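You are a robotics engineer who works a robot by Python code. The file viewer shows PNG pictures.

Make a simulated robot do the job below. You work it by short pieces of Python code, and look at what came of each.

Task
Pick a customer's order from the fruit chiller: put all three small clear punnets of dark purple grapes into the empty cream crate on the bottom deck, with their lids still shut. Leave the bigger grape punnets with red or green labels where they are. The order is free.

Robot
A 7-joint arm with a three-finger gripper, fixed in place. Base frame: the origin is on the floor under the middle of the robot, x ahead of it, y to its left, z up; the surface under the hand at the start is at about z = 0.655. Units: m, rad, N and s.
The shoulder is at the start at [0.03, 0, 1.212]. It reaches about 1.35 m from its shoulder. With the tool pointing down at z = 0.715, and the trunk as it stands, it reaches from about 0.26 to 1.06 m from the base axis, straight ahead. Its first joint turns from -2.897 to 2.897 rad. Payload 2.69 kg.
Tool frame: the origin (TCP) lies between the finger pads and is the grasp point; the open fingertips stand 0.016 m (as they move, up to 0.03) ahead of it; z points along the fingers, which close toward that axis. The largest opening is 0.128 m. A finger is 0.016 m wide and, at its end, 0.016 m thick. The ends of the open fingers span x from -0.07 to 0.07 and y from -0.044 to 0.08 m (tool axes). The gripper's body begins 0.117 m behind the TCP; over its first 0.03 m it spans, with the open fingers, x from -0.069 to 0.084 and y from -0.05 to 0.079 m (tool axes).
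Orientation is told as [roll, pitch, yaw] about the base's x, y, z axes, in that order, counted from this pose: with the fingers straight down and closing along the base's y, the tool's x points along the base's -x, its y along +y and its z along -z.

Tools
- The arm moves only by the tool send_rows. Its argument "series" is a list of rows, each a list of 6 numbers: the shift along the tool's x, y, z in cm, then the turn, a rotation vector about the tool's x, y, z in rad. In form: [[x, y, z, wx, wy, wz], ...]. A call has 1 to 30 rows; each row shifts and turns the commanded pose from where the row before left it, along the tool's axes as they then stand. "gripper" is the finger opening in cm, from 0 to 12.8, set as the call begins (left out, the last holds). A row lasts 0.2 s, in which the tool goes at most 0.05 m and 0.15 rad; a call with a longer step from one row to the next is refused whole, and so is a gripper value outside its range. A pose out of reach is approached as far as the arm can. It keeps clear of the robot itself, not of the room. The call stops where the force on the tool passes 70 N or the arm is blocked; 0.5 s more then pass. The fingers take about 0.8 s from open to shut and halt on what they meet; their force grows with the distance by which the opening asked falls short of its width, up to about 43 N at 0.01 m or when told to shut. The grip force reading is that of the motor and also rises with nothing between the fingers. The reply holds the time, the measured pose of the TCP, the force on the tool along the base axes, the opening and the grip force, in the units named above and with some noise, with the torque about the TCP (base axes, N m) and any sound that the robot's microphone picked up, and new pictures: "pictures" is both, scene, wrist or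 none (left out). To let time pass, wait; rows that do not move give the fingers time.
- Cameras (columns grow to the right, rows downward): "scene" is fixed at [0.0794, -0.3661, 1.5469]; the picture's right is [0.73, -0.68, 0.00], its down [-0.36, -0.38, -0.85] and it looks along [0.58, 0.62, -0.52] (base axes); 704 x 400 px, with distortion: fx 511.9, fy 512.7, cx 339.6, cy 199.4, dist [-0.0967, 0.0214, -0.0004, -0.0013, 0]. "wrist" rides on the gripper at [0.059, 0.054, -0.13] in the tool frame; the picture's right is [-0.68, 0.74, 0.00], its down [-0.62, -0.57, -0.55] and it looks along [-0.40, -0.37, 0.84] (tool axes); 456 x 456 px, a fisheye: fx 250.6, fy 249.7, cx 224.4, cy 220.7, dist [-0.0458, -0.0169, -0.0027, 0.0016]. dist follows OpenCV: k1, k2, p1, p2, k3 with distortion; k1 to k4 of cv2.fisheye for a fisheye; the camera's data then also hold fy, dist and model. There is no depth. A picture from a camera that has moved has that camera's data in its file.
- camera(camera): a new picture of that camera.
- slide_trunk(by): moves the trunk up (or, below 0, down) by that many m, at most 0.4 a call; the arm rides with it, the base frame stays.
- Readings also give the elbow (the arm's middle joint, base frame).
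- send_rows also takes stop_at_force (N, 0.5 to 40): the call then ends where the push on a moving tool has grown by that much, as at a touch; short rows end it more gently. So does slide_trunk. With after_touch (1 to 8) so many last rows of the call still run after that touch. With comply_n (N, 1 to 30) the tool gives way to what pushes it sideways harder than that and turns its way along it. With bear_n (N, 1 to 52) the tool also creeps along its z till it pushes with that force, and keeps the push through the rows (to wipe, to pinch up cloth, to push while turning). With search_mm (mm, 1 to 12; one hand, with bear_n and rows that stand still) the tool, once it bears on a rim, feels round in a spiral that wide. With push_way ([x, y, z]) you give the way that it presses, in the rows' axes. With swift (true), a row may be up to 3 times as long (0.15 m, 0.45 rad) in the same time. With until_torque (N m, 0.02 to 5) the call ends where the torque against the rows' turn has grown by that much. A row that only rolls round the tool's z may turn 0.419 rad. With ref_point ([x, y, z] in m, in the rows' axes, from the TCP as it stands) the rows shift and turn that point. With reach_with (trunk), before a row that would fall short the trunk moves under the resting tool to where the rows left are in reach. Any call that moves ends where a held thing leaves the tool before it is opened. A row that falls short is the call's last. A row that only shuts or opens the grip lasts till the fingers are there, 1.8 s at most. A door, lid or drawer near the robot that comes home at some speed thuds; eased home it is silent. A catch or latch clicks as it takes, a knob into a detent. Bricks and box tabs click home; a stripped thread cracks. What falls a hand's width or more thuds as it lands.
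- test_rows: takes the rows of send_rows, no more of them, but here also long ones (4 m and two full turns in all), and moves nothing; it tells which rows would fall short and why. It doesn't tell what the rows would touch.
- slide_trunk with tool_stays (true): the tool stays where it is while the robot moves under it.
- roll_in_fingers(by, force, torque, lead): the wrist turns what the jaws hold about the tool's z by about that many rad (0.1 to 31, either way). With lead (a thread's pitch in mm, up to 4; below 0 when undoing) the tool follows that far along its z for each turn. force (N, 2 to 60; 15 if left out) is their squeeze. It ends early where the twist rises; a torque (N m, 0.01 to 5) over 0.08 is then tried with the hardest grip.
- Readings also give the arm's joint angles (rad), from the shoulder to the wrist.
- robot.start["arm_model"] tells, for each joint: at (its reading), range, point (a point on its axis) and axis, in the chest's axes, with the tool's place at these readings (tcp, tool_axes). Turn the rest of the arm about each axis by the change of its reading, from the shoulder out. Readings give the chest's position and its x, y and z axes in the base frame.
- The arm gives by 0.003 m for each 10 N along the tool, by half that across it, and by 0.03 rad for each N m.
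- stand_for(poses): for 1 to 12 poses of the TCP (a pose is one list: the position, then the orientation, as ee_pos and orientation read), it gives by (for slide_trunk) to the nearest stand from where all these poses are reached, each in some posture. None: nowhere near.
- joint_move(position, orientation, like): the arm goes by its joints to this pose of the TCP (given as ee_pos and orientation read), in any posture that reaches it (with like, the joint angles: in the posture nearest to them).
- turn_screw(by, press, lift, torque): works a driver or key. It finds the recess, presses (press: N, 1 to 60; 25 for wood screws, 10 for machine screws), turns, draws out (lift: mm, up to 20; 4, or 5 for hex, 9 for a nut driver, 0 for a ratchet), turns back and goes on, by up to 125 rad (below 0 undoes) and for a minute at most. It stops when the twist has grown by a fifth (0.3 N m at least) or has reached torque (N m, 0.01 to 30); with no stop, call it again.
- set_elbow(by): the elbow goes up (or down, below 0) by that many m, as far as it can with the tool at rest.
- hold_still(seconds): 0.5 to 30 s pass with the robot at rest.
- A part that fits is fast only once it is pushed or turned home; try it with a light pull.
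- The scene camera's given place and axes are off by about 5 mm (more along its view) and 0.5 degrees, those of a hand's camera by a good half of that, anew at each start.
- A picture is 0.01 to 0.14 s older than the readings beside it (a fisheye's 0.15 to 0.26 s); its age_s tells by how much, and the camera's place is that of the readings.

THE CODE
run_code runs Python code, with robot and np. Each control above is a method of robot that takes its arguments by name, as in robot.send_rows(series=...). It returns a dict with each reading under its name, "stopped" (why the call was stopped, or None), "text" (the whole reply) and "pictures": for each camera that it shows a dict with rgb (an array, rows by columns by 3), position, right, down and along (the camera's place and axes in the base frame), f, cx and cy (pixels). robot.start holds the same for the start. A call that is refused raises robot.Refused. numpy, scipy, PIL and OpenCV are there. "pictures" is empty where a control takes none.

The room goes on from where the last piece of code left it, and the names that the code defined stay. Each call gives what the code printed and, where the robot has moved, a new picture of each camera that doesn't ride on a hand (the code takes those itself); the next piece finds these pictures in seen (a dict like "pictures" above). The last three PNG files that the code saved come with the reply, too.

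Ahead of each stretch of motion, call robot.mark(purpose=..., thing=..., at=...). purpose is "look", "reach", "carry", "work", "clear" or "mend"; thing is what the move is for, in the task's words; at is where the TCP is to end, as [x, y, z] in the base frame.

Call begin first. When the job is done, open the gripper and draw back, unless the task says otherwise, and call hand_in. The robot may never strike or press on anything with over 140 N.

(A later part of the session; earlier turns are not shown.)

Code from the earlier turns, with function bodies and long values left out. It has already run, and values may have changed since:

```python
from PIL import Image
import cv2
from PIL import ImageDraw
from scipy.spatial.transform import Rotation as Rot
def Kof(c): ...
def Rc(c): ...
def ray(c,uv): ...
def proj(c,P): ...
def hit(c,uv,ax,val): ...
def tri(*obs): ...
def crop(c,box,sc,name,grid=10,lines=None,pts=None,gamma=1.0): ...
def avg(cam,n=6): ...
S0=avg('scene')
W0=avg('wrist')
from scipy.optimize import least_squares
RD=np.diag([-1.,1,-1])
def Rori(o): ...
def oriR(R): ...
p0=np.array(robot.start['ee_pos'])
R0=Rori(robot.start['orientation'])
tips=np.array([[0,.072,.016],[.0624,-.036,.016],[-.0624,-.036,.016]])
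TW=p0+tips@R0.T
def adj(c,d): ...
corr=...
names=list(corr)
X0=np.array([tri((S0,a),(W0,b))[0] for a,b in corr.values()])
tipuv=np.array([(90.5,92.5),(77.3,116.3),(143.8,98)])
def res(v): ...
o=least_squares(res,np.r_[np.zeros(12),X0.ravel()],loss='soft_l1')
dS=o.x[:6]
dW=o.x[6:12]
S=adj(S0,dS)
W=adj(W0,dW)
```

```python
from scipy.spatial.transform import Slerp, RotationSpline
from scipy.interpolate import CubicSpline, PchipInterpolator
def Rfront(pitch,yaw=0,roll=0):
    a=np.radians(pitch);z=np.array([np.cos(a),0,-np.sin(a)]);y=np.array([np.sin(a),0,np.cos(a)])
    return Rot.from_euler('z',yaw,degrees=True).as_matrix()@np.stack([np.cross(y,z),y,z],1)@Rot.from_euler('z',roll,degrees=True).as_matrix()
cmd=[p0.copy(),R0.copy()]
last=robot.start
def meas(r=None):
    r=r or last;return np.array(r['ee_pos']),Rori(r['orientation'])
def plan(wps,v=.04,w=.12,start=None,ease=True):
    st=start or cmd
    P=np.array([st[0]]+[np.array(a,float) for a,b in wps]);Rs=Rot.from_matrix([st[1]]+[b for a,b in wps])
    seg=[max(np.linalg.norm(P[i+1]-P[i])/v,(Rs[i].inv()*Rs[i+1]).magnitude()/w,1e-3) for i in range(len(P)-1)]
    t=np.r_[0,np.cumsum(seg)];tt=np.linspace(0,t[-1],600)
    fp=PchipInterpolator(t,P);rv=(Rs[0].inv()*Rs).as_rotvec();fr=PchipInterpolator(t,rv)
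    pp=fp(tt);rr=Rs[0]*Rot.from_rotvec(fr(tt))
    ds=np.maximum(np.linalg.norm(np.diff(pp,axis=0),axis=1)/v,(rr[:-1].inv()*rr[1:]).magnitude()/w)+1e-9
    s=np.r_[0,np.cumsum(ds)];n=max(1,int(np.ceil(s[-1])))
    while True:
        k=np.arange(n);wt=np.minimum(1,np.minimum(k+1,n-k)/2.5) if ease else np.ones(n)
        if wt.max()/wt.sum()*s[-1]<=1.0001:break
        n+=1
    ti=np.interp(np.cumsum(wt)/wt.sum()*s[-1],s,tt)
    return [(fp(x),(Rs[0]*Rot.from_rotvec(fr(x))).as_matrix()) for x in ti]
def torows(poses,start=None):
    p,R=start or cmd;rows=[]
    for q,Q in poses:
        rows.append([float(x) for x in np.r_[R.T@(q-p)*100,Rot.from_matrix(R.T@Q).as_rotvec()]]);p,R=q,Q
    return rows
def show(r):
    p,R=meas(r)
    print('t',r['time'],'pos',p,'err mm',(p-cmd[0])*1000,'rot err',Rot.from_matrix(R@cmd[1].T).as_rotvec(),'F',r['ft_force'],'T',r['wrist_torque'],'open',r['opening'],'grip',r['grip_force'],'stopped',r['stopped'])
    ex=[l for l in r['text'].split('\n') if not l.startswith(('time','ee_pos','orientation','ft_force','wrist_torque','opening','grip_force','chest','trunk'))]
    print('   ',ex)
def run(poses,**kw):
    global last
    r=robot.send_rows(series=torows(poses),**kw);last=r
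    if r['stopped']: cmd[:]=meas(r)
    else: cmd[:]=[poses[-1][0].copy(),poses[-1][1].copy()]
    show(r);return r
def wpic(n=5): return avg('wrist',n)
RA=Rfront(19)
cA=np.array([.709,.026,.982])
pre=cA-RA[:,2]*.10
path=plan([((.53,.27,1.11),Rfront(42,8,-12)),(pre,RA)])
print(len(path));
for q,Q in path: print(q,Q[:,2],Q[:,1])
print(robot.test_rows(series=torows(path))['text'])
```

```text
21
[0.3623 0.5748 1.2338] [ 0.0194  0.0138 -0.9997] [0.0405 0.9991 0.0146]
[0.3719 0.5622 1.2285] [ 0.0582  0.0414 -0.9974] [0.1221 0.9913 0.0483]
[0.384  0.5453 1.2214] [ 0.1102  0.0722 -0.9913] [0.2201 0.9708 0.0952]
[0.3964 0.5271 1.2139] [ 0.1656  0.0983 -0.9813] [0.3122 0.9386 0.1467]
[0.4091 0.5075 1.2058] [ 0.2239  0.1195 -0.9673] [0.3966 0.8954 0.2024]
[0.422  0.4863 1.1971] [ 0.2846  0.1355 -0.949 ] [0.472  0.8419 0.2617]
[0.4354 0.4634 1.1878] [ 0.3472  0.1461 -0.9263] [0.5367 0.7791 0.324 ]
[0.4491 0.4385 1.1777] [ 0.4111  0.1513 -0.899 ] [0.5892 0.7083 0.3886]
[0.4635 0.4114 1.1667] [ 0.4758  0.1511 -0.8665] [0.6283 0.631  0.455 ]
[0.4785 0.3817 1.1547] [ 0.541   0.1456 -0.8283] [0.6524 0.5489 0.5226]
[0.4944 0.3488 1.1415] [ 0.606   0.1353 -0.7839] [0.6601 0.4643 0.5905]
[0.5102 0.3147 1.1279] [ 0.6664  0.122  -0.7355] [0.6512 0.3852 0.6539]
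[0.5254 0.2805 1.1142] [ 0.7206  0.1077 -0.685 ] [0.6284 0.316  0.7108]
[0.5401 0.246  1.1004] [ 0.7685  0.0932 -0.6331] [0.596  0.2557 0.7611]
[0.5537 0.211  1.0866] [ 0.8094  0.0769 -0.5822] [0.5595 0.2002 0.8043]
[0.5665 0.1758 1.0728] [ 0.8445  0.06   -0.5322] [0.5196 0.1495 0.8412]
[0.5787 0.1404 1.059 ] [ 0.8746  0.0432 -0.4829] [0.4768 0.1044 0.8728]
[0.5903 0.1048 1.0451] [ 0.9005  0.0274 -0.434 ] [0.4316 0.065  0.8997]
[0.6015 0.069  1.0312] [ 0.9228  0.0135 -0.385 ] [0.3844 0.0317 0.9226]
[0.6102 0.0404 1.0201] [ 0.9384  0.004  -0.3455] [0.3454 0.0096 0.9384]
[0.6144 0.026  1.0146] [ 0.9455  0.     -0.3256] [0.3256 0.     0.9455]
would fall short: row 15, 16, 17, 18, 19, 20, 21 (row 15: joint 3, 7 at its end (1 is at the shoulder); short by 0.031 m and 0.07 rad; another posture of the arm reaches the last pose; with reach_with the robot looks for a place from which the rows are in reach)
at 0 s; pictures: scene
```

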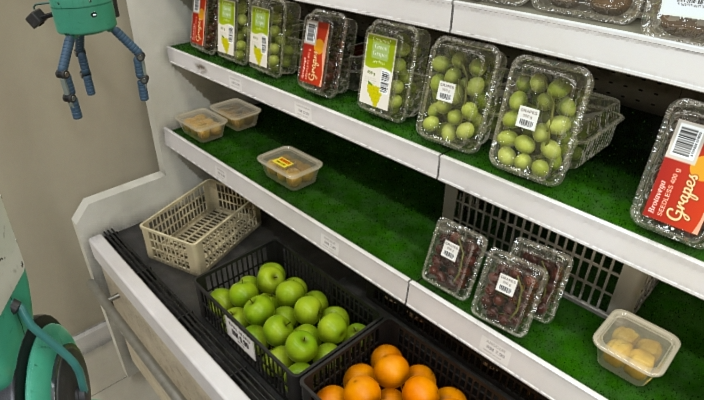

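```python
AM=robot.start['arm_model'];qa=np.array(AM['at']);qr=np.array(AM['range'])
def fk(q,chest=None):
    ch=np.array(chest if chest is not None else last['chest position'])
    R=np.eye(3);t=np.zeros(3);pts=[]
    for i in range(7):
        p=np.array(AM['point'][i]);a=np.array(AM['axis'][i]);a=a/np.linalg.norm(a)
        pts.append(R@p+t+ch)
        Ri=Rot.from_rotvec(a*(q[i]-qa[i])).as_matrix();t=t+R@(p-Ri@p);R=R@Ri
    return R@np.array(AM['tcp'])+t+ch,R@np.array(AM['tool_axes']).T,np.array(pts)
def ik(p,R,q0):
    def f(q):
        a,B,_=fk(q);return np.r_[(a-p)*10,Rot.from_matrix(B@R.T).as_rotvec()*3,(q-q0)*.02]
    o=least_squares(f,np.clip(q0,qr[:,0]+1e-4,qr[:,1]-1e-4),bounds=(qr[:,0],qr[:,1]));return o.x,np.linalg.norm(o.fun[:6])
def azim(p): return np.degrees(np.arctan2(p[1],p[0]-.0308))
# arm-plane coordinates: pitch, out-of-plane angle, roll (deg)
def Rap(p,pitch,oop,roll):
    return Rfront(pitch,azim(p))@Rot.from_euler('YZ',[oop,roll],degrees=True).as_matrix()
def toap(p,R):
    e=Rot.from_matrix(Rfront(0,azim(p)).T@R).as_euler('XYZ',degrees=True);return e
def plan2(wps,v=.04,w=.12,start=None,ease=(2.5,2.5)):
    st=start or cmd
    L=[st]+list(wps)
    P=np.array([np.array(a,float) for a,b in L]);Rs=Rot.from_matrix([b for a,b in L]);E=np.array([toap(np.array(a),b) for a,b in L])
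    seg=[max(np.linalg.norm(P[i+1]-P[i])/v,(Rs[i].inv()*Rs[i+1]).magnitude()/w,1e-3) for i in range(len(P)-1)]
    t=np.r_[0,np.cumsum(seg)];tt=np.linspace(0,t[-1],400)
    fp=PchipInterpolator(t,P);fe=PchipInterpolator(t,E)
    pp=fp(tt);rr=Rot.from_matrix([Rap(fp(x),*fe(x)) for x in tt])
    ds=np.maximum(np.linalg.norm(np.diff(pp,axis=0),axis=1)/v,(rr[:-1].inv()*rr[1:]).magnitude()/w)+1e-9
    s=np.r_[0,np.cumsum(ds)];n=max(1,int(np.ceil(s[-1])))
    while True:
        k=np.arange(n);wt=np.minimum(1,np.minimum((k+1)/ease[0],(n-k)/ease[1]))
        if wt.max()/wt.sum()*s[-1]<=1.0001:break
        n+=1
    ti=np.interp(np.cumsum(wt)/wt.sum()*s[-1],s,tt)
    return [(fp(x),Rap(fp(x),*fe(x))) for x in ti]
print(toap(p0,R0),toap(pre,RA))
mid=np.array([.54,.28,1.10])
path=plan2([(mid,Rap(mid,45,0,-22)),(pre,RA)])
q=qa.copy()
for a,B in path:
    q,e=ik(a,B,q);print(a,toap(a,B).round(1),q.round(2),round(e,4))
print(robot.test_rows(series=torows(path))['text'])
CAMP=R0.T@(W['position']-p0);CAMR=R0.T@Rc(W)
def camat(p,R):
    c=dict(W);c['position']=p+R@CAMP;c['right'],c['down'],c['along']=(R@CAMR).T;return c
for i,(a,B) in enumerate(path):
    c=camat(a,B);print(i,c['position'],proj(c,[cA,[.71,-.035,.97]]).round().tolist())
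```

```text
[ 90.0218  -0.078  -29.4108] [19.0175 -2.4116  0.8309]
[0.3665 0.5696 1.2305] [ 88.   -0.1 -29.4] [-1.04  0.05  0.42  1.59 -0.    1.04  1.06] 0.0
[0.3842 0.5467 1.2187] [ 84.   -0.1 -29.3] [-1.   -0.    0.45  1.65 -0.    0.93  1.06] 0.0
[0.4058 0.5176 1.2041] [ 79.1  -0.  -29. ] [-0.94 -0.07  0.49  1.73 -0.    0.8   1.07] 0.0
[0.4267 0.4879 1.1897] [ 74.3  -0.  -28.5] [-0.89 -0.13  0.53  1.8  -0.    0.67  1.07] 0.0
[0.4469 0.4577 1.1755] [ 69.5  -0.  -27.8] [-0.83 -0.18  0.57  1.86 -0.    0.53  1.09] 0.0
[0.4662 0.4268 1.1613] [ 64.8  -0.  -27. ] [-0.78 -0.23  0.61  1.92  0.    0.4   1.1 ] 0.0
[0.4846 0.3954 1.1474] [ 60.2  -0.  -26.1] [-0.72 -0.27  0.65  1.98  0.    0.27  1.11] 0.0
[0.502  0.3632 1.1336] [ 55.7  -0.  -25.1] [-0.66 -0.3   0.69  2.02  0.    0.13  1.13] 0.0
[0.5182 0.3304 1.12  ] [ 51.3  -0.  -23.9] [-0.6  -0.33  0.74  2.06  0.01 -0.    1.14] 0.0007
[0.5331 0.2969 1.1066] [ 47.1  -0.  -22.7] [-0.53 -0.35  0.79  2.09 -0.   -0.14  1.18] 0.0001
[0.5467 0.2627 1.0934] [ 42.9  -0.  -21.2] [-0.47 -0.36  0.84  2.11  0.   -0.27  1.2 ] 0.0
[0.5596 0.2282 1.0806] [ 38.9  -0.2 -19.2] [-0.41 -0.37  0.9   2.12  0.01 -0.4   1.23] 0.0
[0.5713 0.1946 1.0685] [ 35.2  -0.4 -16.7] [-0.35 -0.36  0.96  2.12  0.02 -0.53  1.26] 0.0
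[0.5818 0.1618 1.0572] [ 31.7  -0.7 -13.8] [-0.3  -0.36  1.01  2.11  0.03 -0.64  1.31] 0.0
[0.5912 0.1296 1.0465] [ 28.4  -1.1 -10.7] [-0.24 -0.34  1.07  2.09  0.05 -0.75  1.36] 0.0
[0.5996 0.0975 1.0361] [25.3 -1.5 -7.3] [-0.19 -0.32  1.13  2.06  0.06 -0.85  1.41] 0.0
[0.607  0.0652 1.0262] [22.4 -1.9 -3.7] [-0.14 -0.3   1.18  2.03  0.07 -0.95  1.47] 0.0
[0.6121 0.0392 1.0184] [20.1 -2.2 -0.7] [-0.1  -0.28  1.22  2.    0.08 -1.02  1.53] 0.0
[0.6144 0.026  1.0146] [19.  -2.4  0.8] [-0.08 -0.27  1.24  1.98  0.09 -1.05  1.55] 0.0
every row is in reach
0 [0.3059 0.6224 1.361 ] [[171.0, 344.0], [161.0, 346.0]]
1 [0.321  0.5944 1.35  ] [[174.0, 349.0], [164.0, 352.0]]
2 [0.339  0.5597 1.3355] [[180.0, 355.0], [169.0, 360.0]]
3 [0.3559 0.5254 1.3204] [[187.0, 360.0], [176.0, 366.0]]
4 [0.3717 0.4915 1.3047] [[195.0, 362.0], [185.0, 370.0]]
5 [0.3866 0.458  1.2885] [[205.0, 362.0], [195.0, 372.0]]
6 [0.4005 0.425  1.272 ] [[215.0, 360.0], [205.0, 372.0]]
7 [0.4134 0.3923 1.2552] [[226.0, 356.0], [216.0, 369.0]]
8 [0.4252 0.36   1.2382] [[236.0, 349.0], [228.0, 364.0]]
9 [0.4361 0.3279 1.2211] [[245.0, 338.0], [238.0, 357.0]]
10 [0.446  0.296  1.2041] [[254.0, 325.0], [248.0, 346.0]]
11 [0.4562 0.2648 1.1877] [[261.0, 308.0], [258.0, 333.0]]
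12 [0.4663 0.235  1.1726] [[267.0, 289.0], [266.0, 316.0]]
13 [0.476  0.2062 1.1588] [[269.0, 267.0], [272.0, 298.0]]
14 [0.4852 0.1778 1.146 ] [[268.0, 244.0], [275.0, 278.0]]
15 [0.4937 0.1494 1.134 ] [[261.0, 219.0], [275.0, 257.0]]
16 [0.5015 0.1207 1.1226] [[249.0, 192.0], [269.0, 234.0]]
17 [0.507  0.0972 1.1137] [[233.0, 171.0], [260.0, 215.0]]
18 [0.5096 0.0853 1.1093] [[224.0, 160.0], [254.0, 205.0]]
at 0 s; pictures: scene
```

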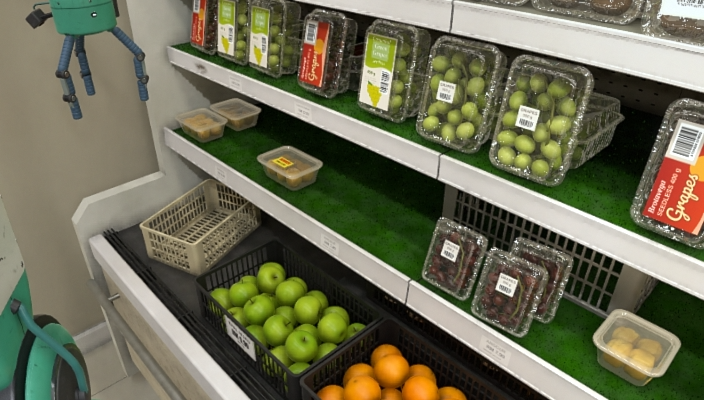

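```python
robot.mark(purpose='reach',thing='left small punnet of dark purple grapes',at=[float(x) for x in cA])
p1=plan2([path[8],path[13]],ease=(2.5,1.5))
r=run(p1)
W1r=wpic();W1=adj(W1r,dW);S1=adj(avg('scene',3),dS)
print(W1r['position'],camat(*cmd)['position'])
crop(W1,(0,0,456,456),2.5,'a.png',grid=0)
crop(W1,(215,215,335,345),9,'b.png',gamma=.8)
```

```text
t 3.5 pos [0.5821 0.1613 1.0575] err mm [ 0.304  -0.5276  0.3005] rot err [ 0.0036 -0.0002  0.0018] F [0.8, 0.0, -0.6] T [-0.02, 0.01, -0.01] open 0.1281 grip 0.0 stopped None
    ['joint angles: [-0.293, -0.347, 0.991, 2.122, 0.031, -0.644, 1.311]', 'elbow: [0.1341, 0.0309, 1.6587]', "joints allow a turn about the tool's z of: [1.571, -4.189]"]
[0.474  0.2056 1.1572] [0.476  0.2062 1.1588]
at 4 s; pictures: scene, a.png, b.png
```

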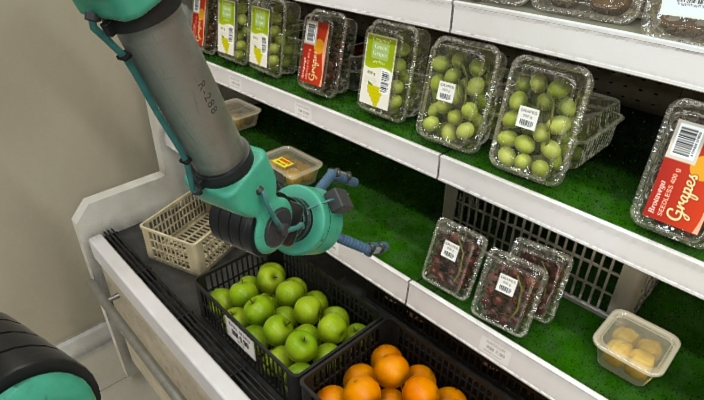

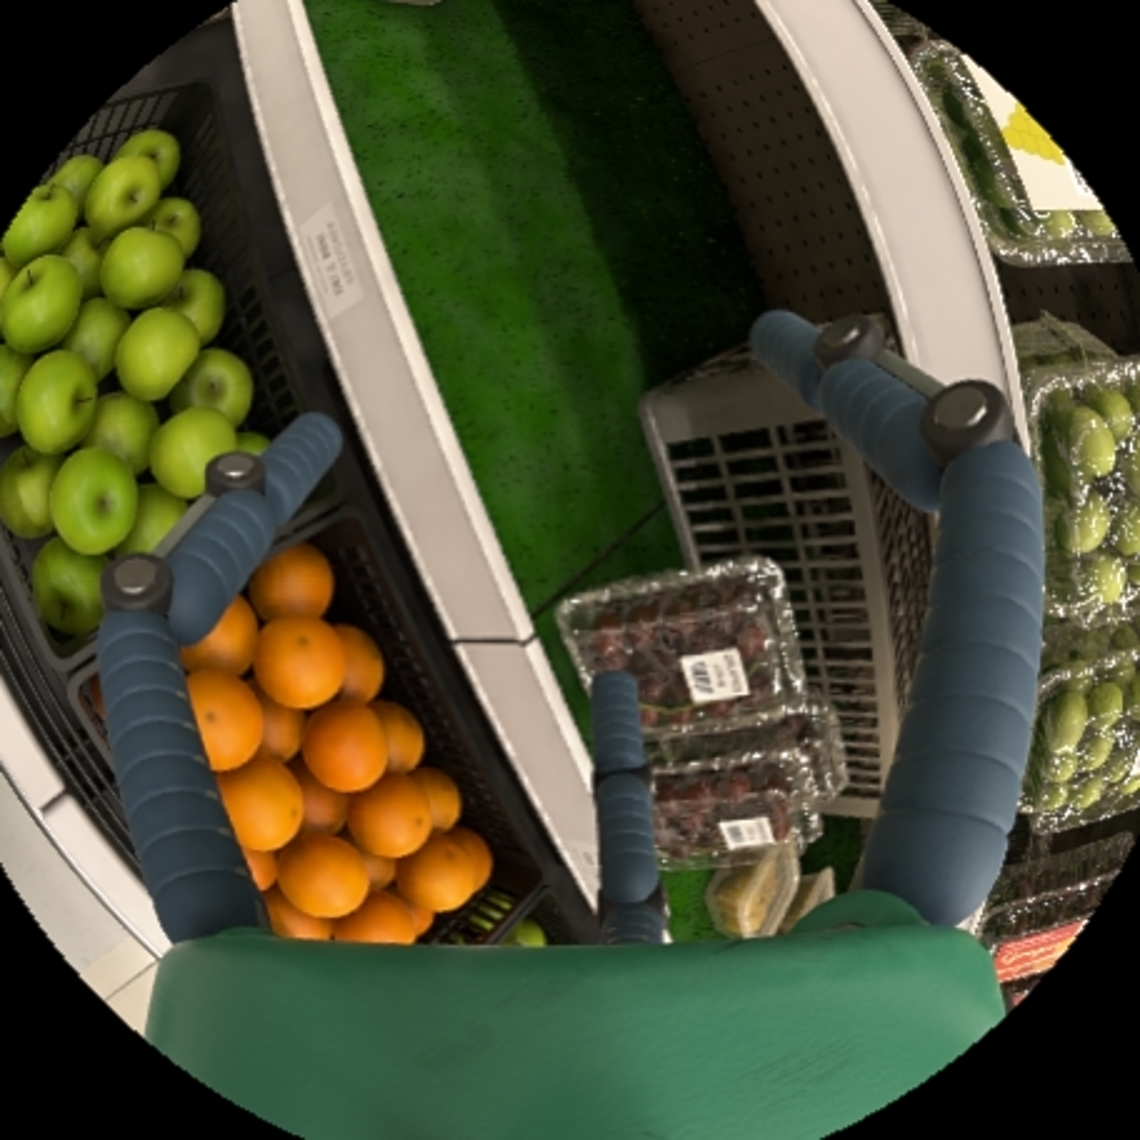

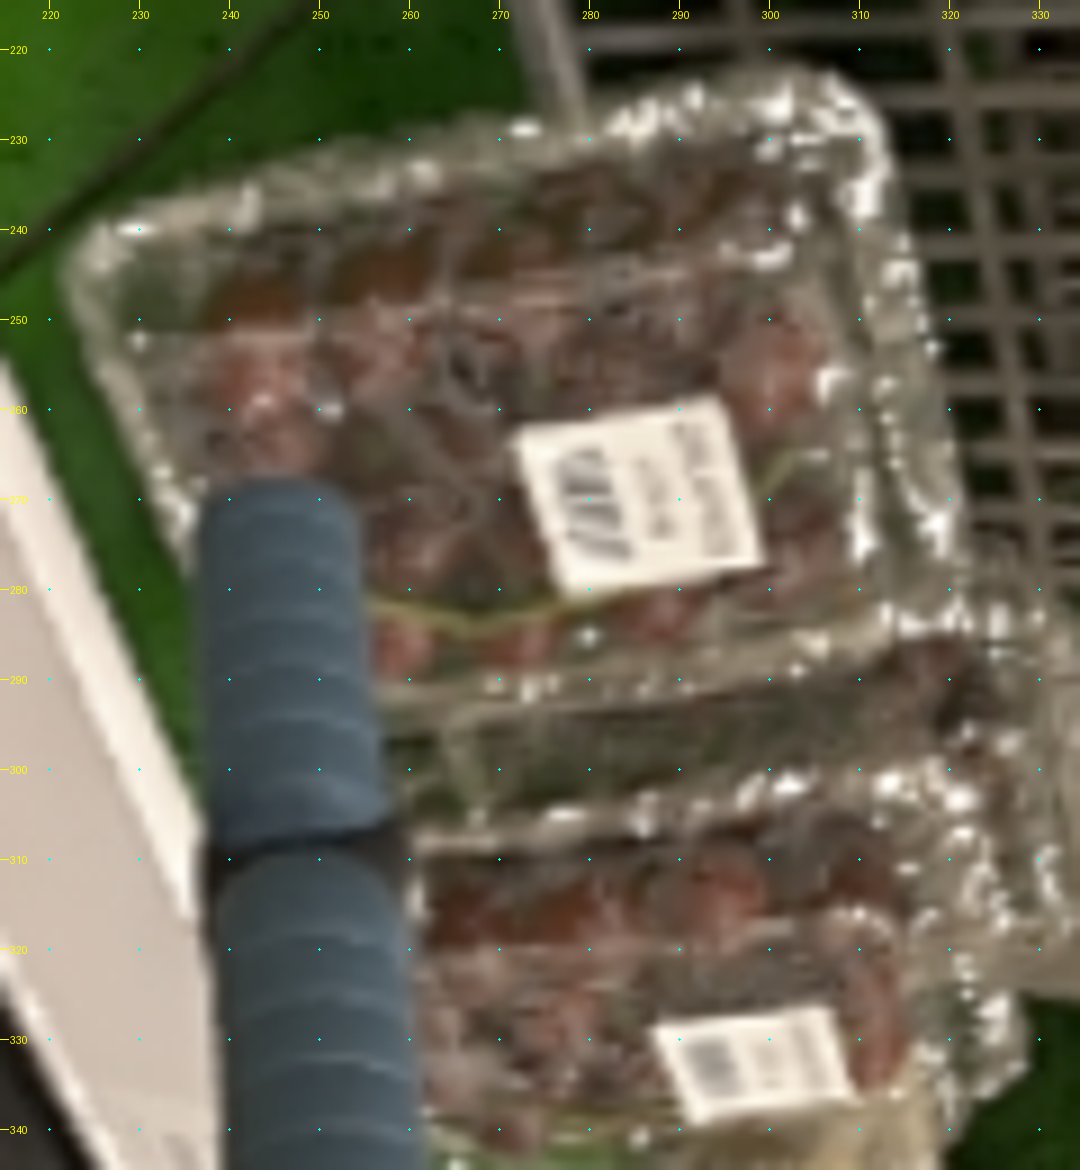

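```python
def c2p(box,sc,X,Y): return (X/sc+box[0]-.5,Y/sc+box[1]-.5)
bS=(410,205);b1=(215,215)
labA_S=[c2p(bS,8,*p) for p in [(288,275),(400,327),(358,459),(245,397)]]
labB_S=[c2p(bS,8,*p) for p in [(725,541),(866,600),(818,739),(681,673)]]
labA_1=[c2p(b1,9,*p) for p in [(717,396),(765,565),(565,598),(515,432)]]
labB_1=[c2p(b1,9,*p) for p in [(826,1007),(860,1100),(692,1122),(654,1025)]]
for LS,L1 in ((labA_S,labA_1),(labB_S,labB_1)):
    for a,b in zip(LS,L1): print(*tri((S,a),(W1,b)))
print('seam',*tri((S,(409.3,281)),(W1,(523/2.5-.5,643/2.5-.5))),*tri((S,(405.5,303.5)),(W1,(451/2.5-.5,641/2.5-.5))))
def ortho(c,o,ex,ey,w,h,sc=4000,name=None,grid=.01,gamma=.8,marks=None):
    # plane picture: right=ex, up=ey, centred at o
    xs=(np.arange(int(w*sc))+.5)/sc-w/2;ys=h/2-(np.arange(int(h*sc))+.5)/sc
    X,Y=np.meshgrid(xs,ys);P=o+X.reshape(-1,1)*ex+Y.reshape(-1,1)*ey
    uv=proj(c,P).astype(np.float32).reshape(len(ys),len(xs),2)
    a=cv2.remap(c['rgb'],uv[...,0],uv[...,1],cv2.INTER_CUBIC)
    im=Image.fromarray(((a/255.)**gamma*255).astype(np.uint8));d=ImageDraw.Draw(im)
    for i in range(-int(w/2/grid),int(w/2/grid)+1):
        x=(i*grid+w/2)*sc;d.text((x-6,2),'%g'%round(i*grid*100,1),fill='yellow')
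        for j in range(-int(h/2/grid),int(h/2/grid)+1):
            y=(h/2-j*grid)*sc;d.ellipse([x-1,y-1,x+1,y+1],fill='cyan')
            if i==0:d.text((2,y-5),'%g'%round(j*grid*100,1),fill='yellow')
    for (x,y,r) in marks or []:
        x=(x+w/2)*sc;y=(h/2-y)*sc;d.ellipse([x-r*sc,y-r*sc,x+r*sc,y+r*sc],outline='red')
    if name: im.save(name)
    return im
oAB=np.array([.706,-.033,.982])
ortho(S,oAB,-RA[:,0],RA[:,1],.28,.18,4500,'a.png');ortho(W1,oAB,-RA[:,0],RA[:,1],.28,.18,4500,'b.png')
```

```text
[0.7037 0.0408 1.0224] [0.0017, 0.0017]
[0.7038 0.011  1.0238] [0.0015, 0.0015]
[0.6935 0.0101 0.9946] [0.002, 0.002]
[0.6931 0.0407 0.9947] [0.002, 0.002]
[ 0.6936 -0.077   1.0233] [0.002, 0.002]
[ 0.697  -0.1071  1.0243] [0.0022, 0.0022]
[ 0.6867 -0.1086  0.9953] [0.0023, 0.0023]
[ 0.6844 -0.078   0.9948] [0.0022, 0.0022]
seam [0.6534 0.0733 0.9348] [0.0011, 0.0011] [0.6489 0.0739 0.8818] [0.0012, 0.0012]
at 4 s; pictures: a.png, b.png
```

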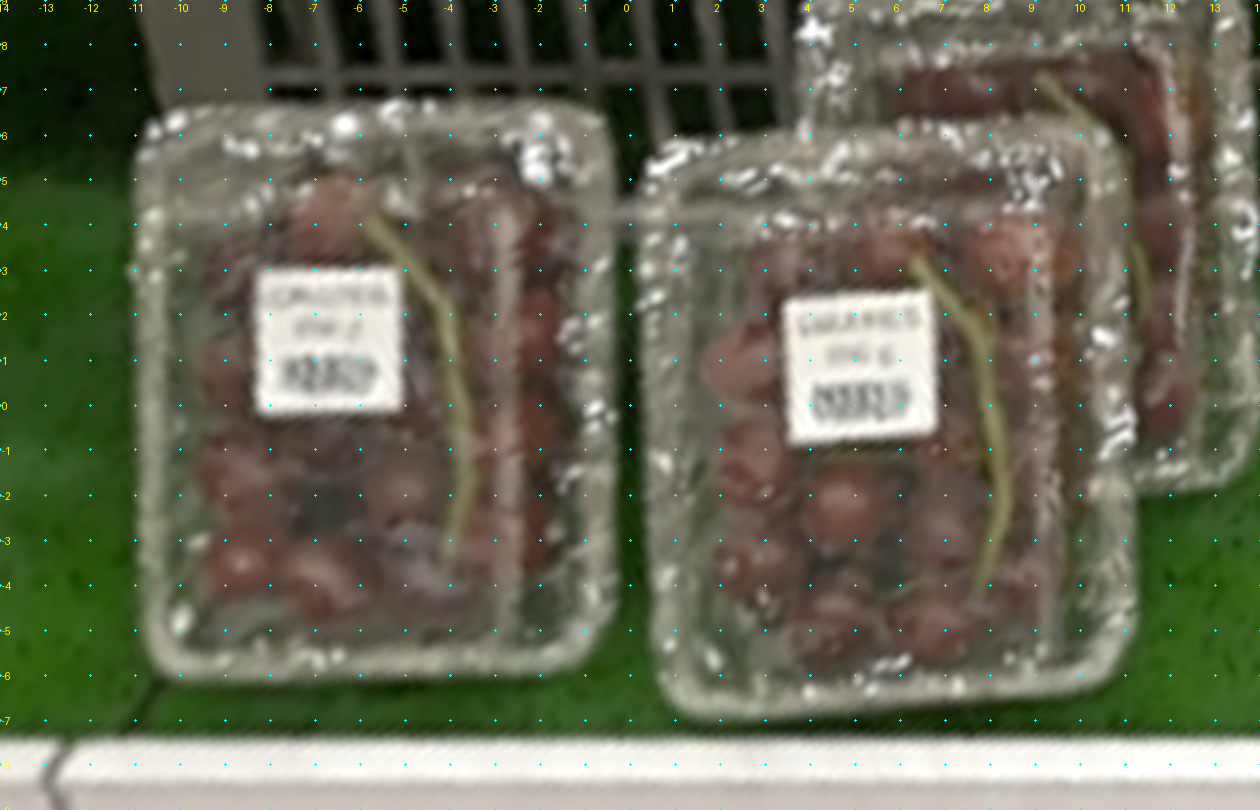

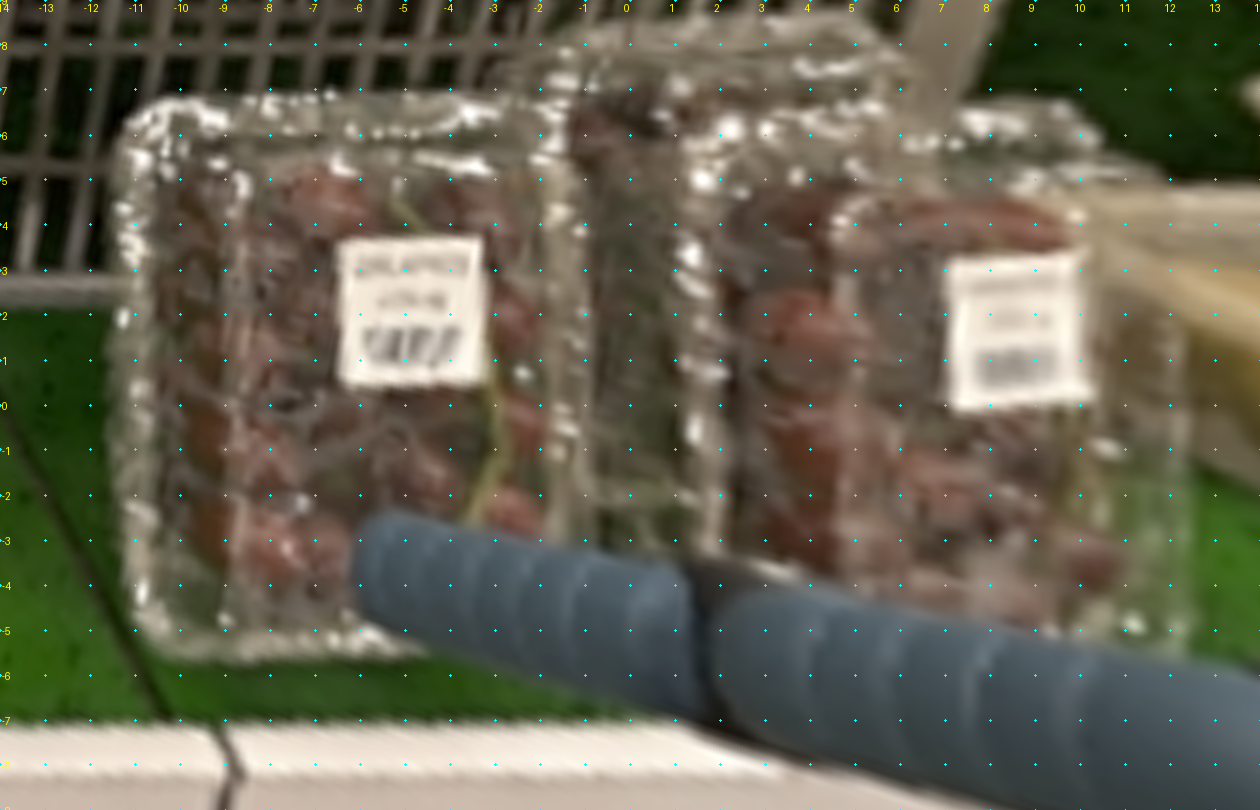

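```python
cB=np.array([.702,-.094,.983]);RB=Rfront(19,4)
robot.mark(purpose='reach',thing='front right small punnet of dark purple grapes',at=[float(x) for x in cB])
preB=cB-RB[:,2]*.07
p2=plan2([((.612,-.02,1.02),Rfront(21,3)),(preB,RB)],ease=(1.5,2.5))
print(robot.test_rows(series=torows(p2))['text'])
r=run(p2)
W2r=wpic();W2=adj(W2r,dW);S2r=avg('scene',3);S2=adj(S2r,dS);pose2=meas()
crop(W2,(0,0,456,456),2.5,'a.png',grid=0)
ortho(W2,oAB,-RA[:,0],RA[:,1],.28,.18,4500,'b.png')
crop(S2,(360,190,590,360),6,'c.png')
```

```text
every row is in reach
t 5.9 pos [ 0.6347 -0.0984  1.0074] err mm [-1.2749  0.2169  1.6102] rot err [ 0.0028  0.0024 -0.002 ] F [0.4, -0.1, 0.6] T [0.02, 0.04, 0.01] open 0.1281 grip 0.0 stopped None
    ['joint angles: [0.328, -0.176, 1.189, 1.918, -0.436, -1.042, 1.667]', 'elbow: [0.2294, -0.0694, 1.5869]', "joints allow a turn about the tool's z of: [1.396, -4.712]"]
at 6 s; pictures: scene, a.png, b.png, c.png
```

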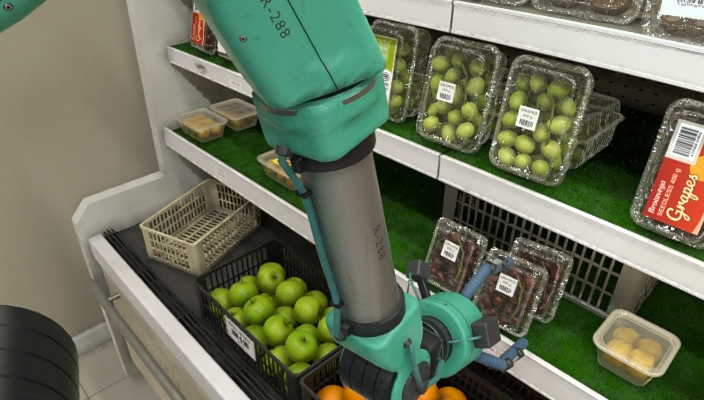

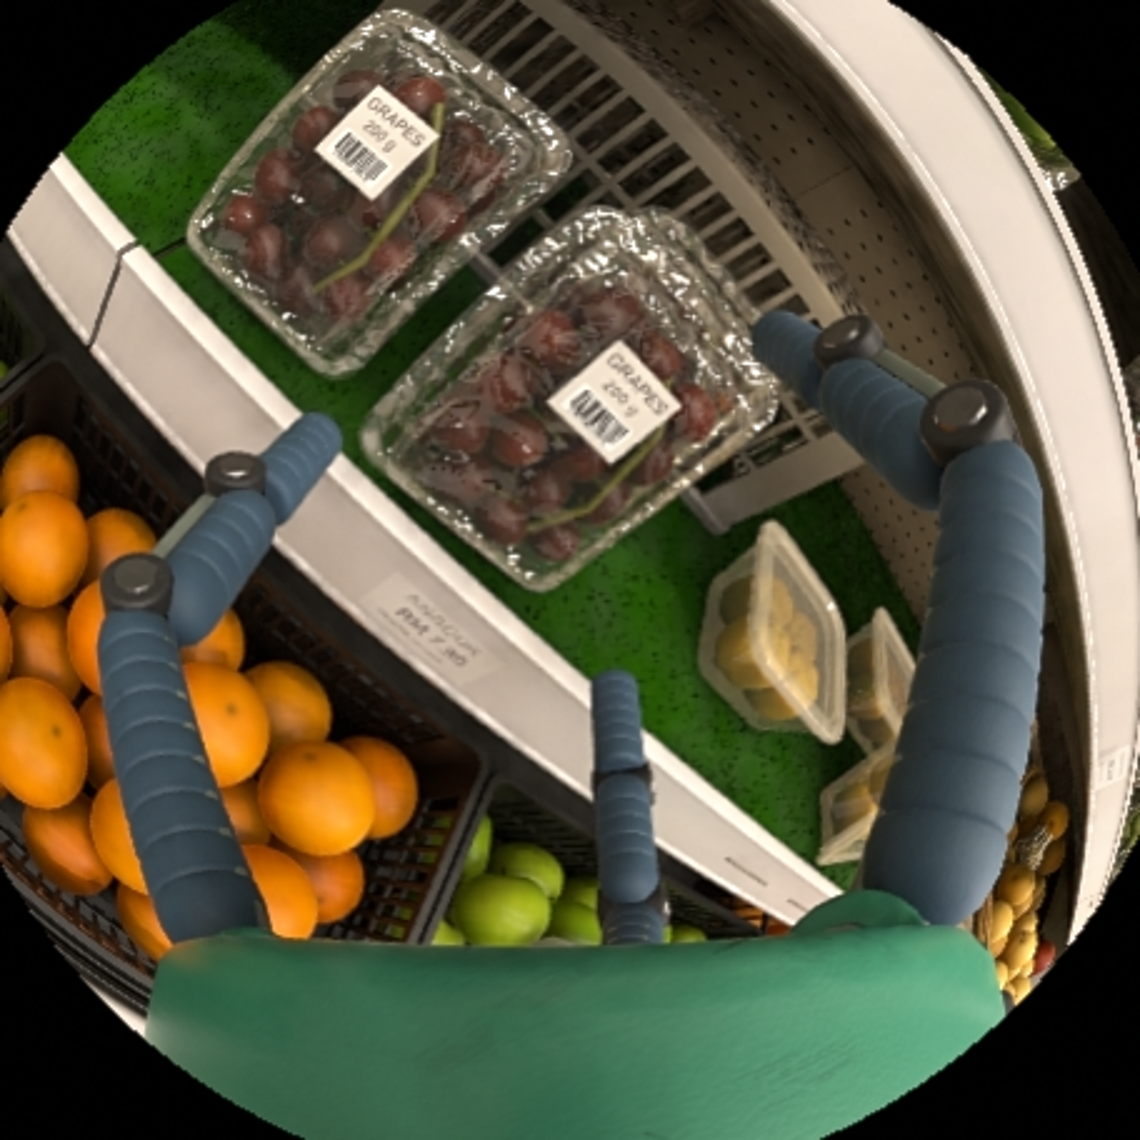

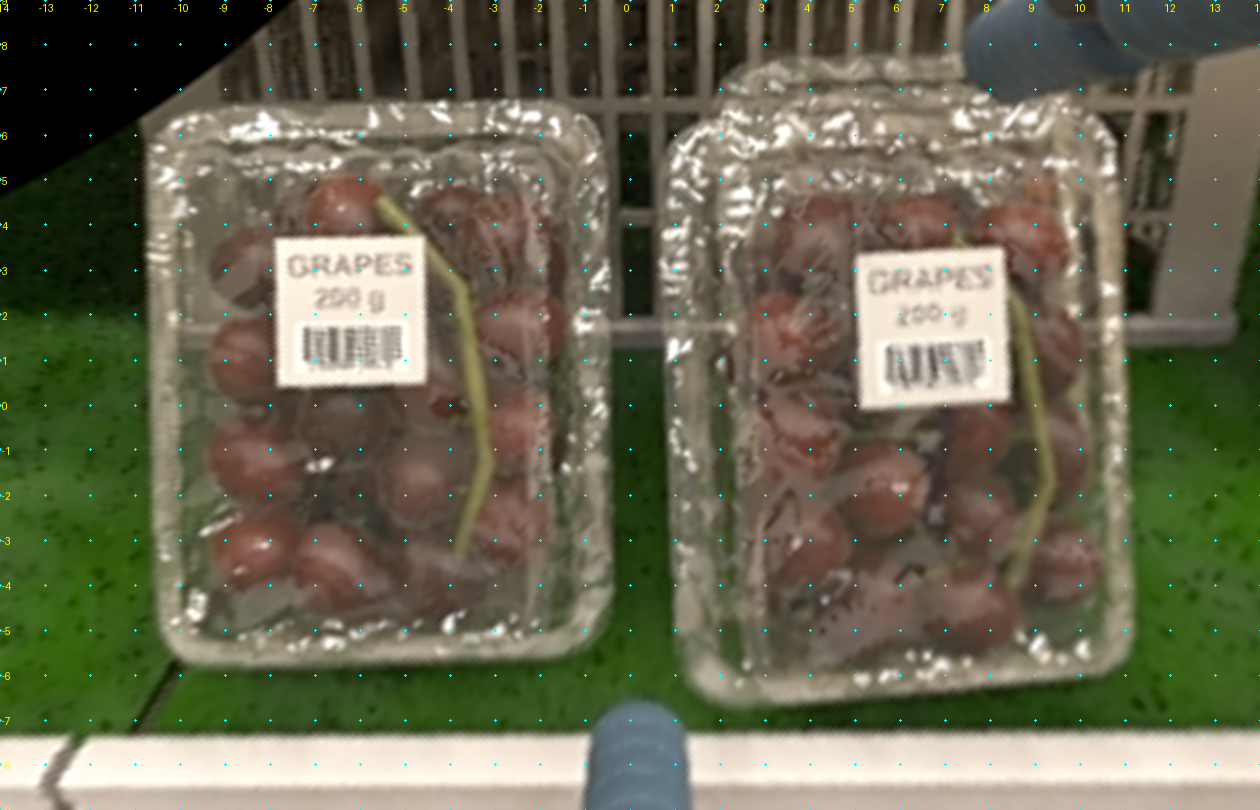

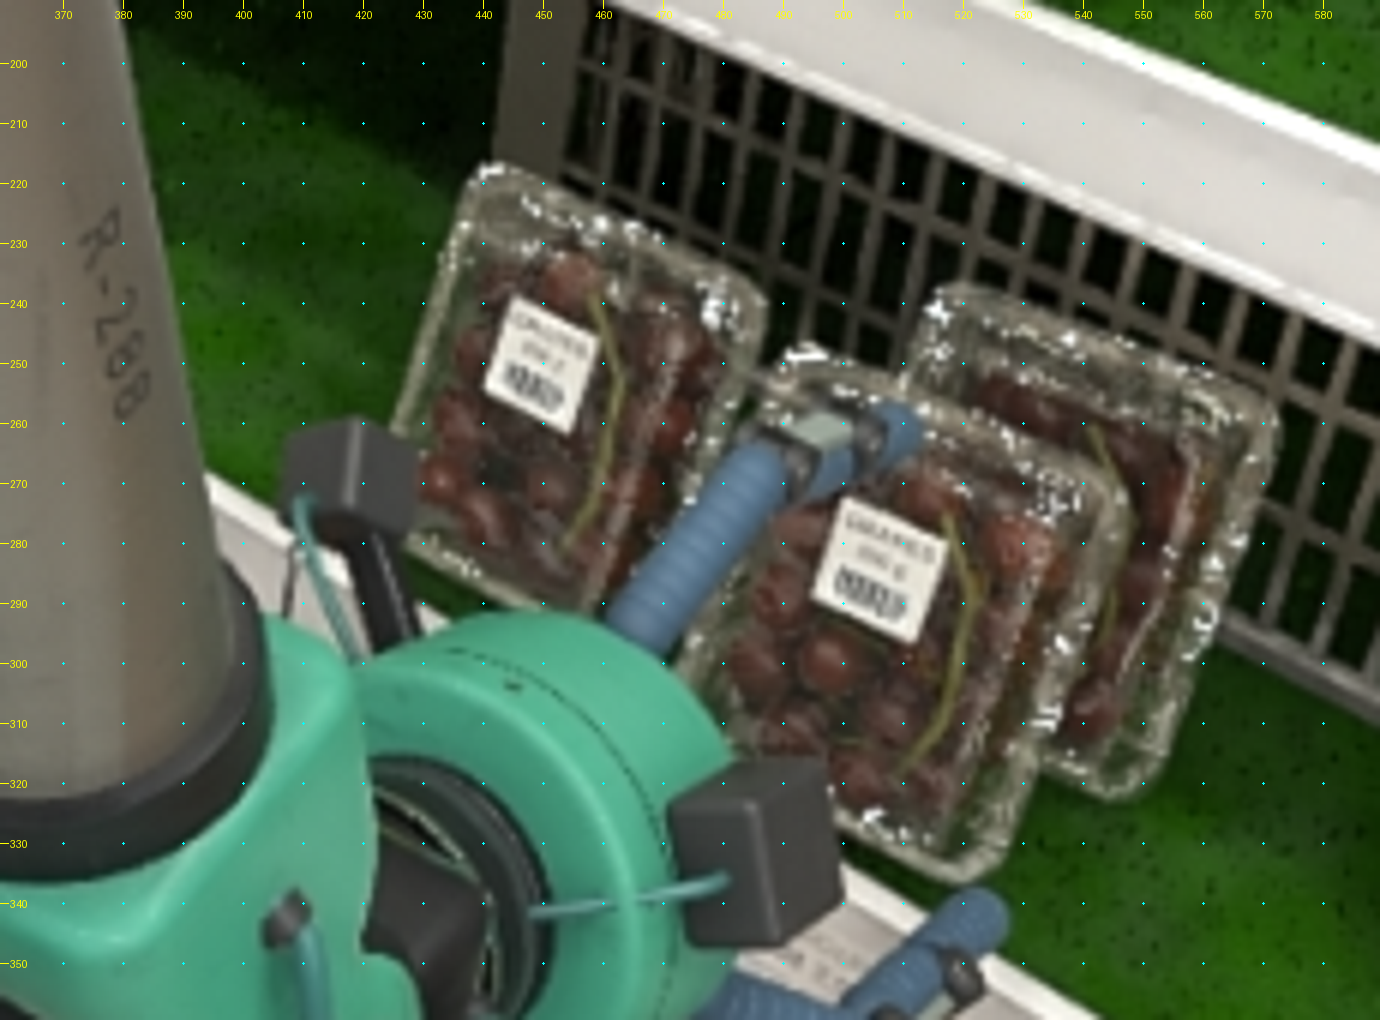

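```python
from scipy.ndimage import map_coordinates
def refine_quad(c,q,rng=2.5):
    g=c['rgb'].astype(float).min(2);g=(g/255)**1.5;q=np.array(q,float)
    for it in range(3):
        cen=q.mean(0);Ls=[]
        for i in range(4):
            a,b=q[i],q[(i+1)%4];d=(b-a)/np.linalg.norm(b-a);n=np.array([d[1],-d[0]])
            if n@((a+b)/2-cen)<0:n=-n
            pts=[]
            for t in np.linspace(.15,.85,14):
                s=np.linspace(-min(rng,1.5),rng,41);P=a+(b-a)*t+s[:,None]*n
                v=map_coordinates(g,[P[:,1],P[:,0]],order=3);gr=-np.gradient(v);k=gr.argmax();pts.append(P[k])
            l=cv2.fitLine(np.array(pts,np.float32),cv2.DIST_L1,0,.01,.01).ravel();Ls.append(np.cross([l[2],l[3],1],[l[2]+l[0],l[3]+l[1],1]))
        q=np.array([(lambda x:x[:2]/x[2])(np.cross(Ls[i-1],Ls[i])) for i in range(4)])
    return q
def o2uv(c,X,Y,o=oAB,R=RA,w=.28,h=.18,sc=4500): return proj(c,o-R[:,0]*(X/sc-w/2)+R[:,1]*(h/2-Y/sc))[0]
labA_2=[o2uv(W2,*p) for p in [(275,239),(424,236),(426,384),(277,386)]]
labB_2=[o2uv(W2,*p) for p in [(856,254),(1004,247),(1010,400),(861,410)]]
LA=[refine_quad(c,q,1.5) for c,q in ((S0,labA_S),(W1r,labA_1),(W2r,labA_2))]
LB=[refine_quad(c,q,1.5) for c,q in ((S0,labB_S),(W1r,labB_1),(W2r,labB_2))]
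for a,b in zip(LA+LB,[labA_S,labA_1,labA_2,labB_S,labB_1,labB_2]): print(np.abs(a-np.array(b)).max())
# finger silhouettes
p,R=pose2
def circ(c0,r,R,n=17): return [c0+r*(np.cos(t)*R[:,0]+np.sin(t)*R[:,1]) for t in np.linspace(0,2*np.pi,n)]
Ls=[circ(p+R@(t+[0,0,dz]),.008,R) for t in tips for dz in (0,-.025)]
crop(W2,(85,150,155,220),12,'a.png',lines=Ls);crop(W2,(285,110,355,180),12,'b.png',lines=Ls);crop(W2,(210,255,280,325),12,'c.png',lines=Ls)
print(R.T@(W2r['position']-p),R0.T@(W0['position']-p0),R.T@(W2['position']-p))
```

```text
0.7733617046548034
0.6796845886988194
0.5239790130251123
0.5495246901317046
0.6691817788054095
0.41217839803437073
[ 0.0608  0.0532 -0.1311] [ 0.0603  0.0557 -0.1292] [ 0.0598  0.0529 -0.1319]
at 6 s; pictures: a.png, b.png, c.png
```

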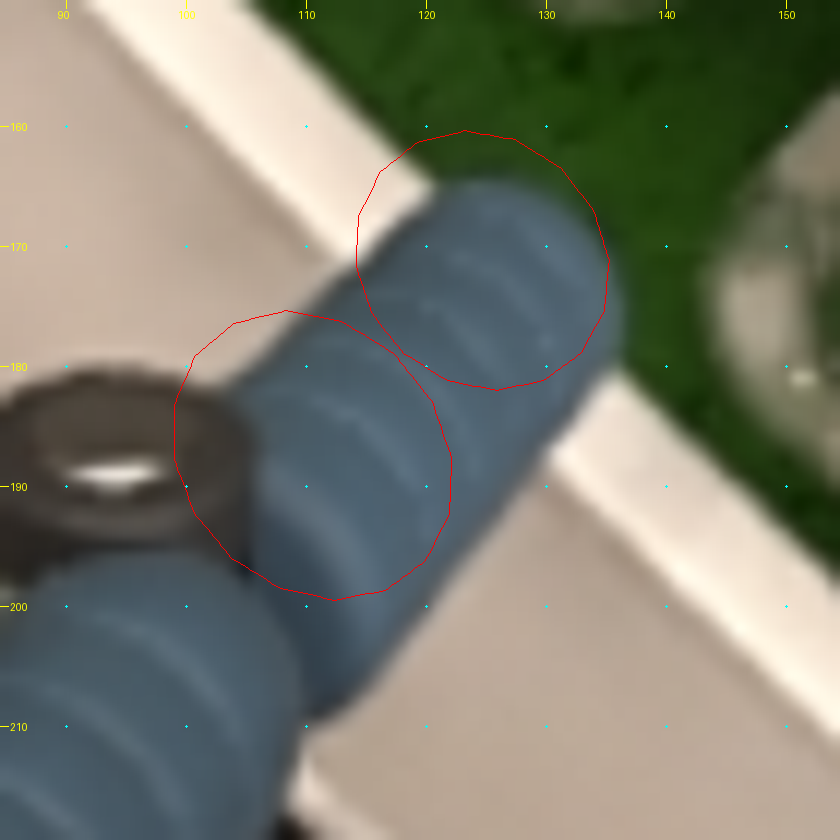

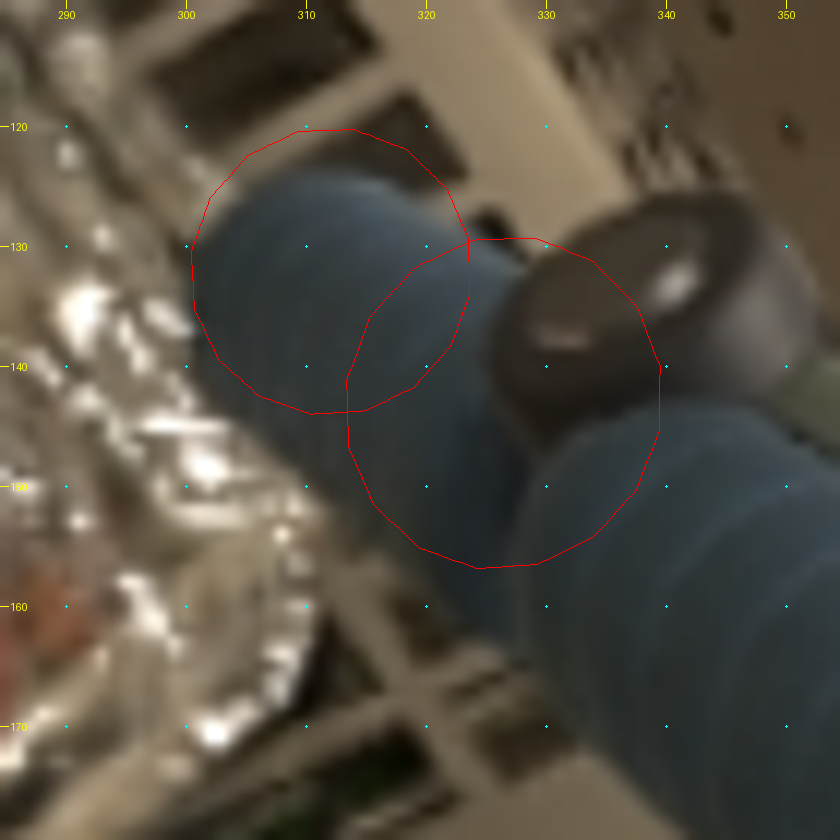

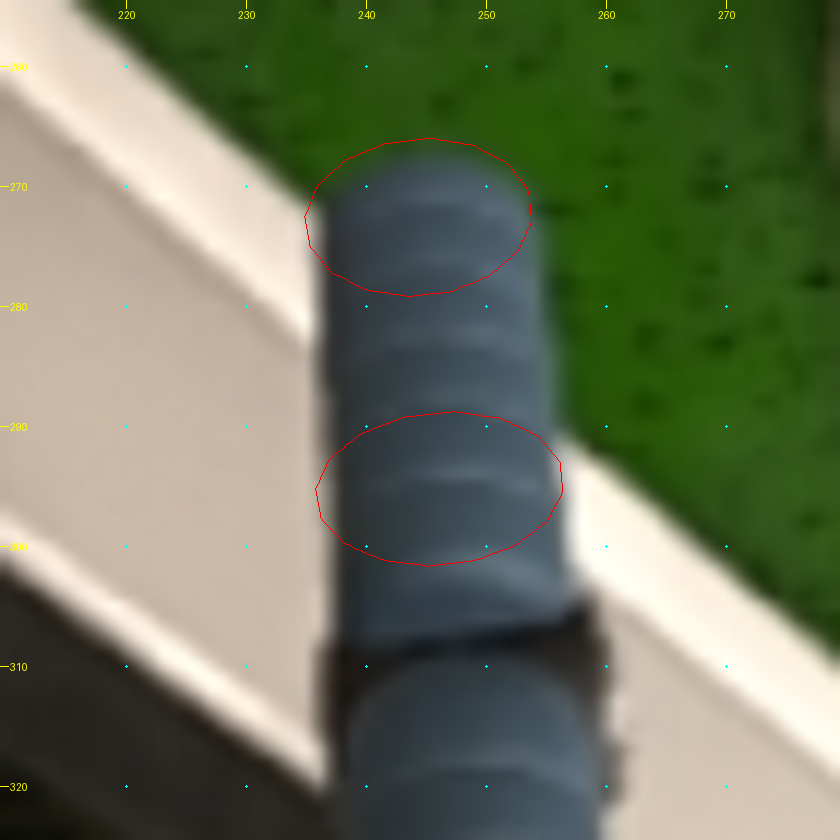

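```python
for i in range(3):
    c=robot.camera(camera='wrist')['pictures']['wrist'];print(c['position'],c['along'],c['right'])
print(R.T@Rc(W2r));print(R0.T@Rc(W0));print(cmd[1].T@Rc(W2r),cmd[1].T@(W2r['position']-cmd[0]));print(p1[-1][1].T@Rc(W1r),p1[-1][1].T@(W1r['position']-p1[-1][0]))
print(last['text'])
crop(W1,(285,110,355,180),12,'b.png');crop(W0,(285,110,355,180),12,'c.png');crop(W0,(85,150,155,220),12,'a.png')
```

```text
[ 0.5244 -0.0452  1.1008] [ 0.6937 -0.3557 -0.6264] [ 0.2888 -0.6593  0.6943]
[ 0.5244 -0.0452  1.1008] [ 0.6937 -0.3557 -0.6264] [ 0.2888 -0.6593  0.6943]
[ 0.5244 -0.0452  1.1008] [ 0.6937 -0.3557 -0.6264] [ 0.2888 -0.6593  0.6943]
[[-0.6753 -0.6172 -0.4038]
 [ 0.7377 -0.5637 -0.3718]
 [ 0.0019 -0.5489  0.836 ]]
[[-0.6773 -0.6163 -0.4017]
 [ 0.7356 -0.5666 -0.3713]
 [ 0.0011 -0.5469  0.8372]]
[[-0.6778 -0.6148 -0.4032]
 [ 0.7353 -0.5646 -0.3751]
 [ 0.0029 -0.5507  0.8348]] [ 0.0611  0.0548 -0.1326]
[[-0.6781 -0.6145 -0.4032]
 [ 0.7349 -0.5678 -0.3708]
 [-0.0012 -0.5479  0.8365]] [ 0.0598  0.0531 -0.1309]
time: 5.9
ee_pos: [0.6347, -0.0984, 1.0074]
orientation: [1.237, 0.003, -1.503]
ft_force: [0.4, -0.1, 0.6]
wrist_torque: [0.02, 0.04, 0.01]
opening: 0.1281
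grip_force: 0.0
joint angles: [0.328, -0.176, 1.189, 1.918, -0.436, -1.042, 1.667]
elbow: [0.2294, -0.0694, 1.5869]
joints allow a turn about the tool's z of: [1.396, -4.712]
trunk travel left (down, up): [-0.159, 0.191]
chest position: [-0.0009, 0.0005, 1.2075]
chest axes: [[1.0, -0.0003, 0.0], [0.0003, 1.0, 0.0], [0.0, 0.0, 1.0]]
at 6 s; pictures: b.png, c.png, a.png
```

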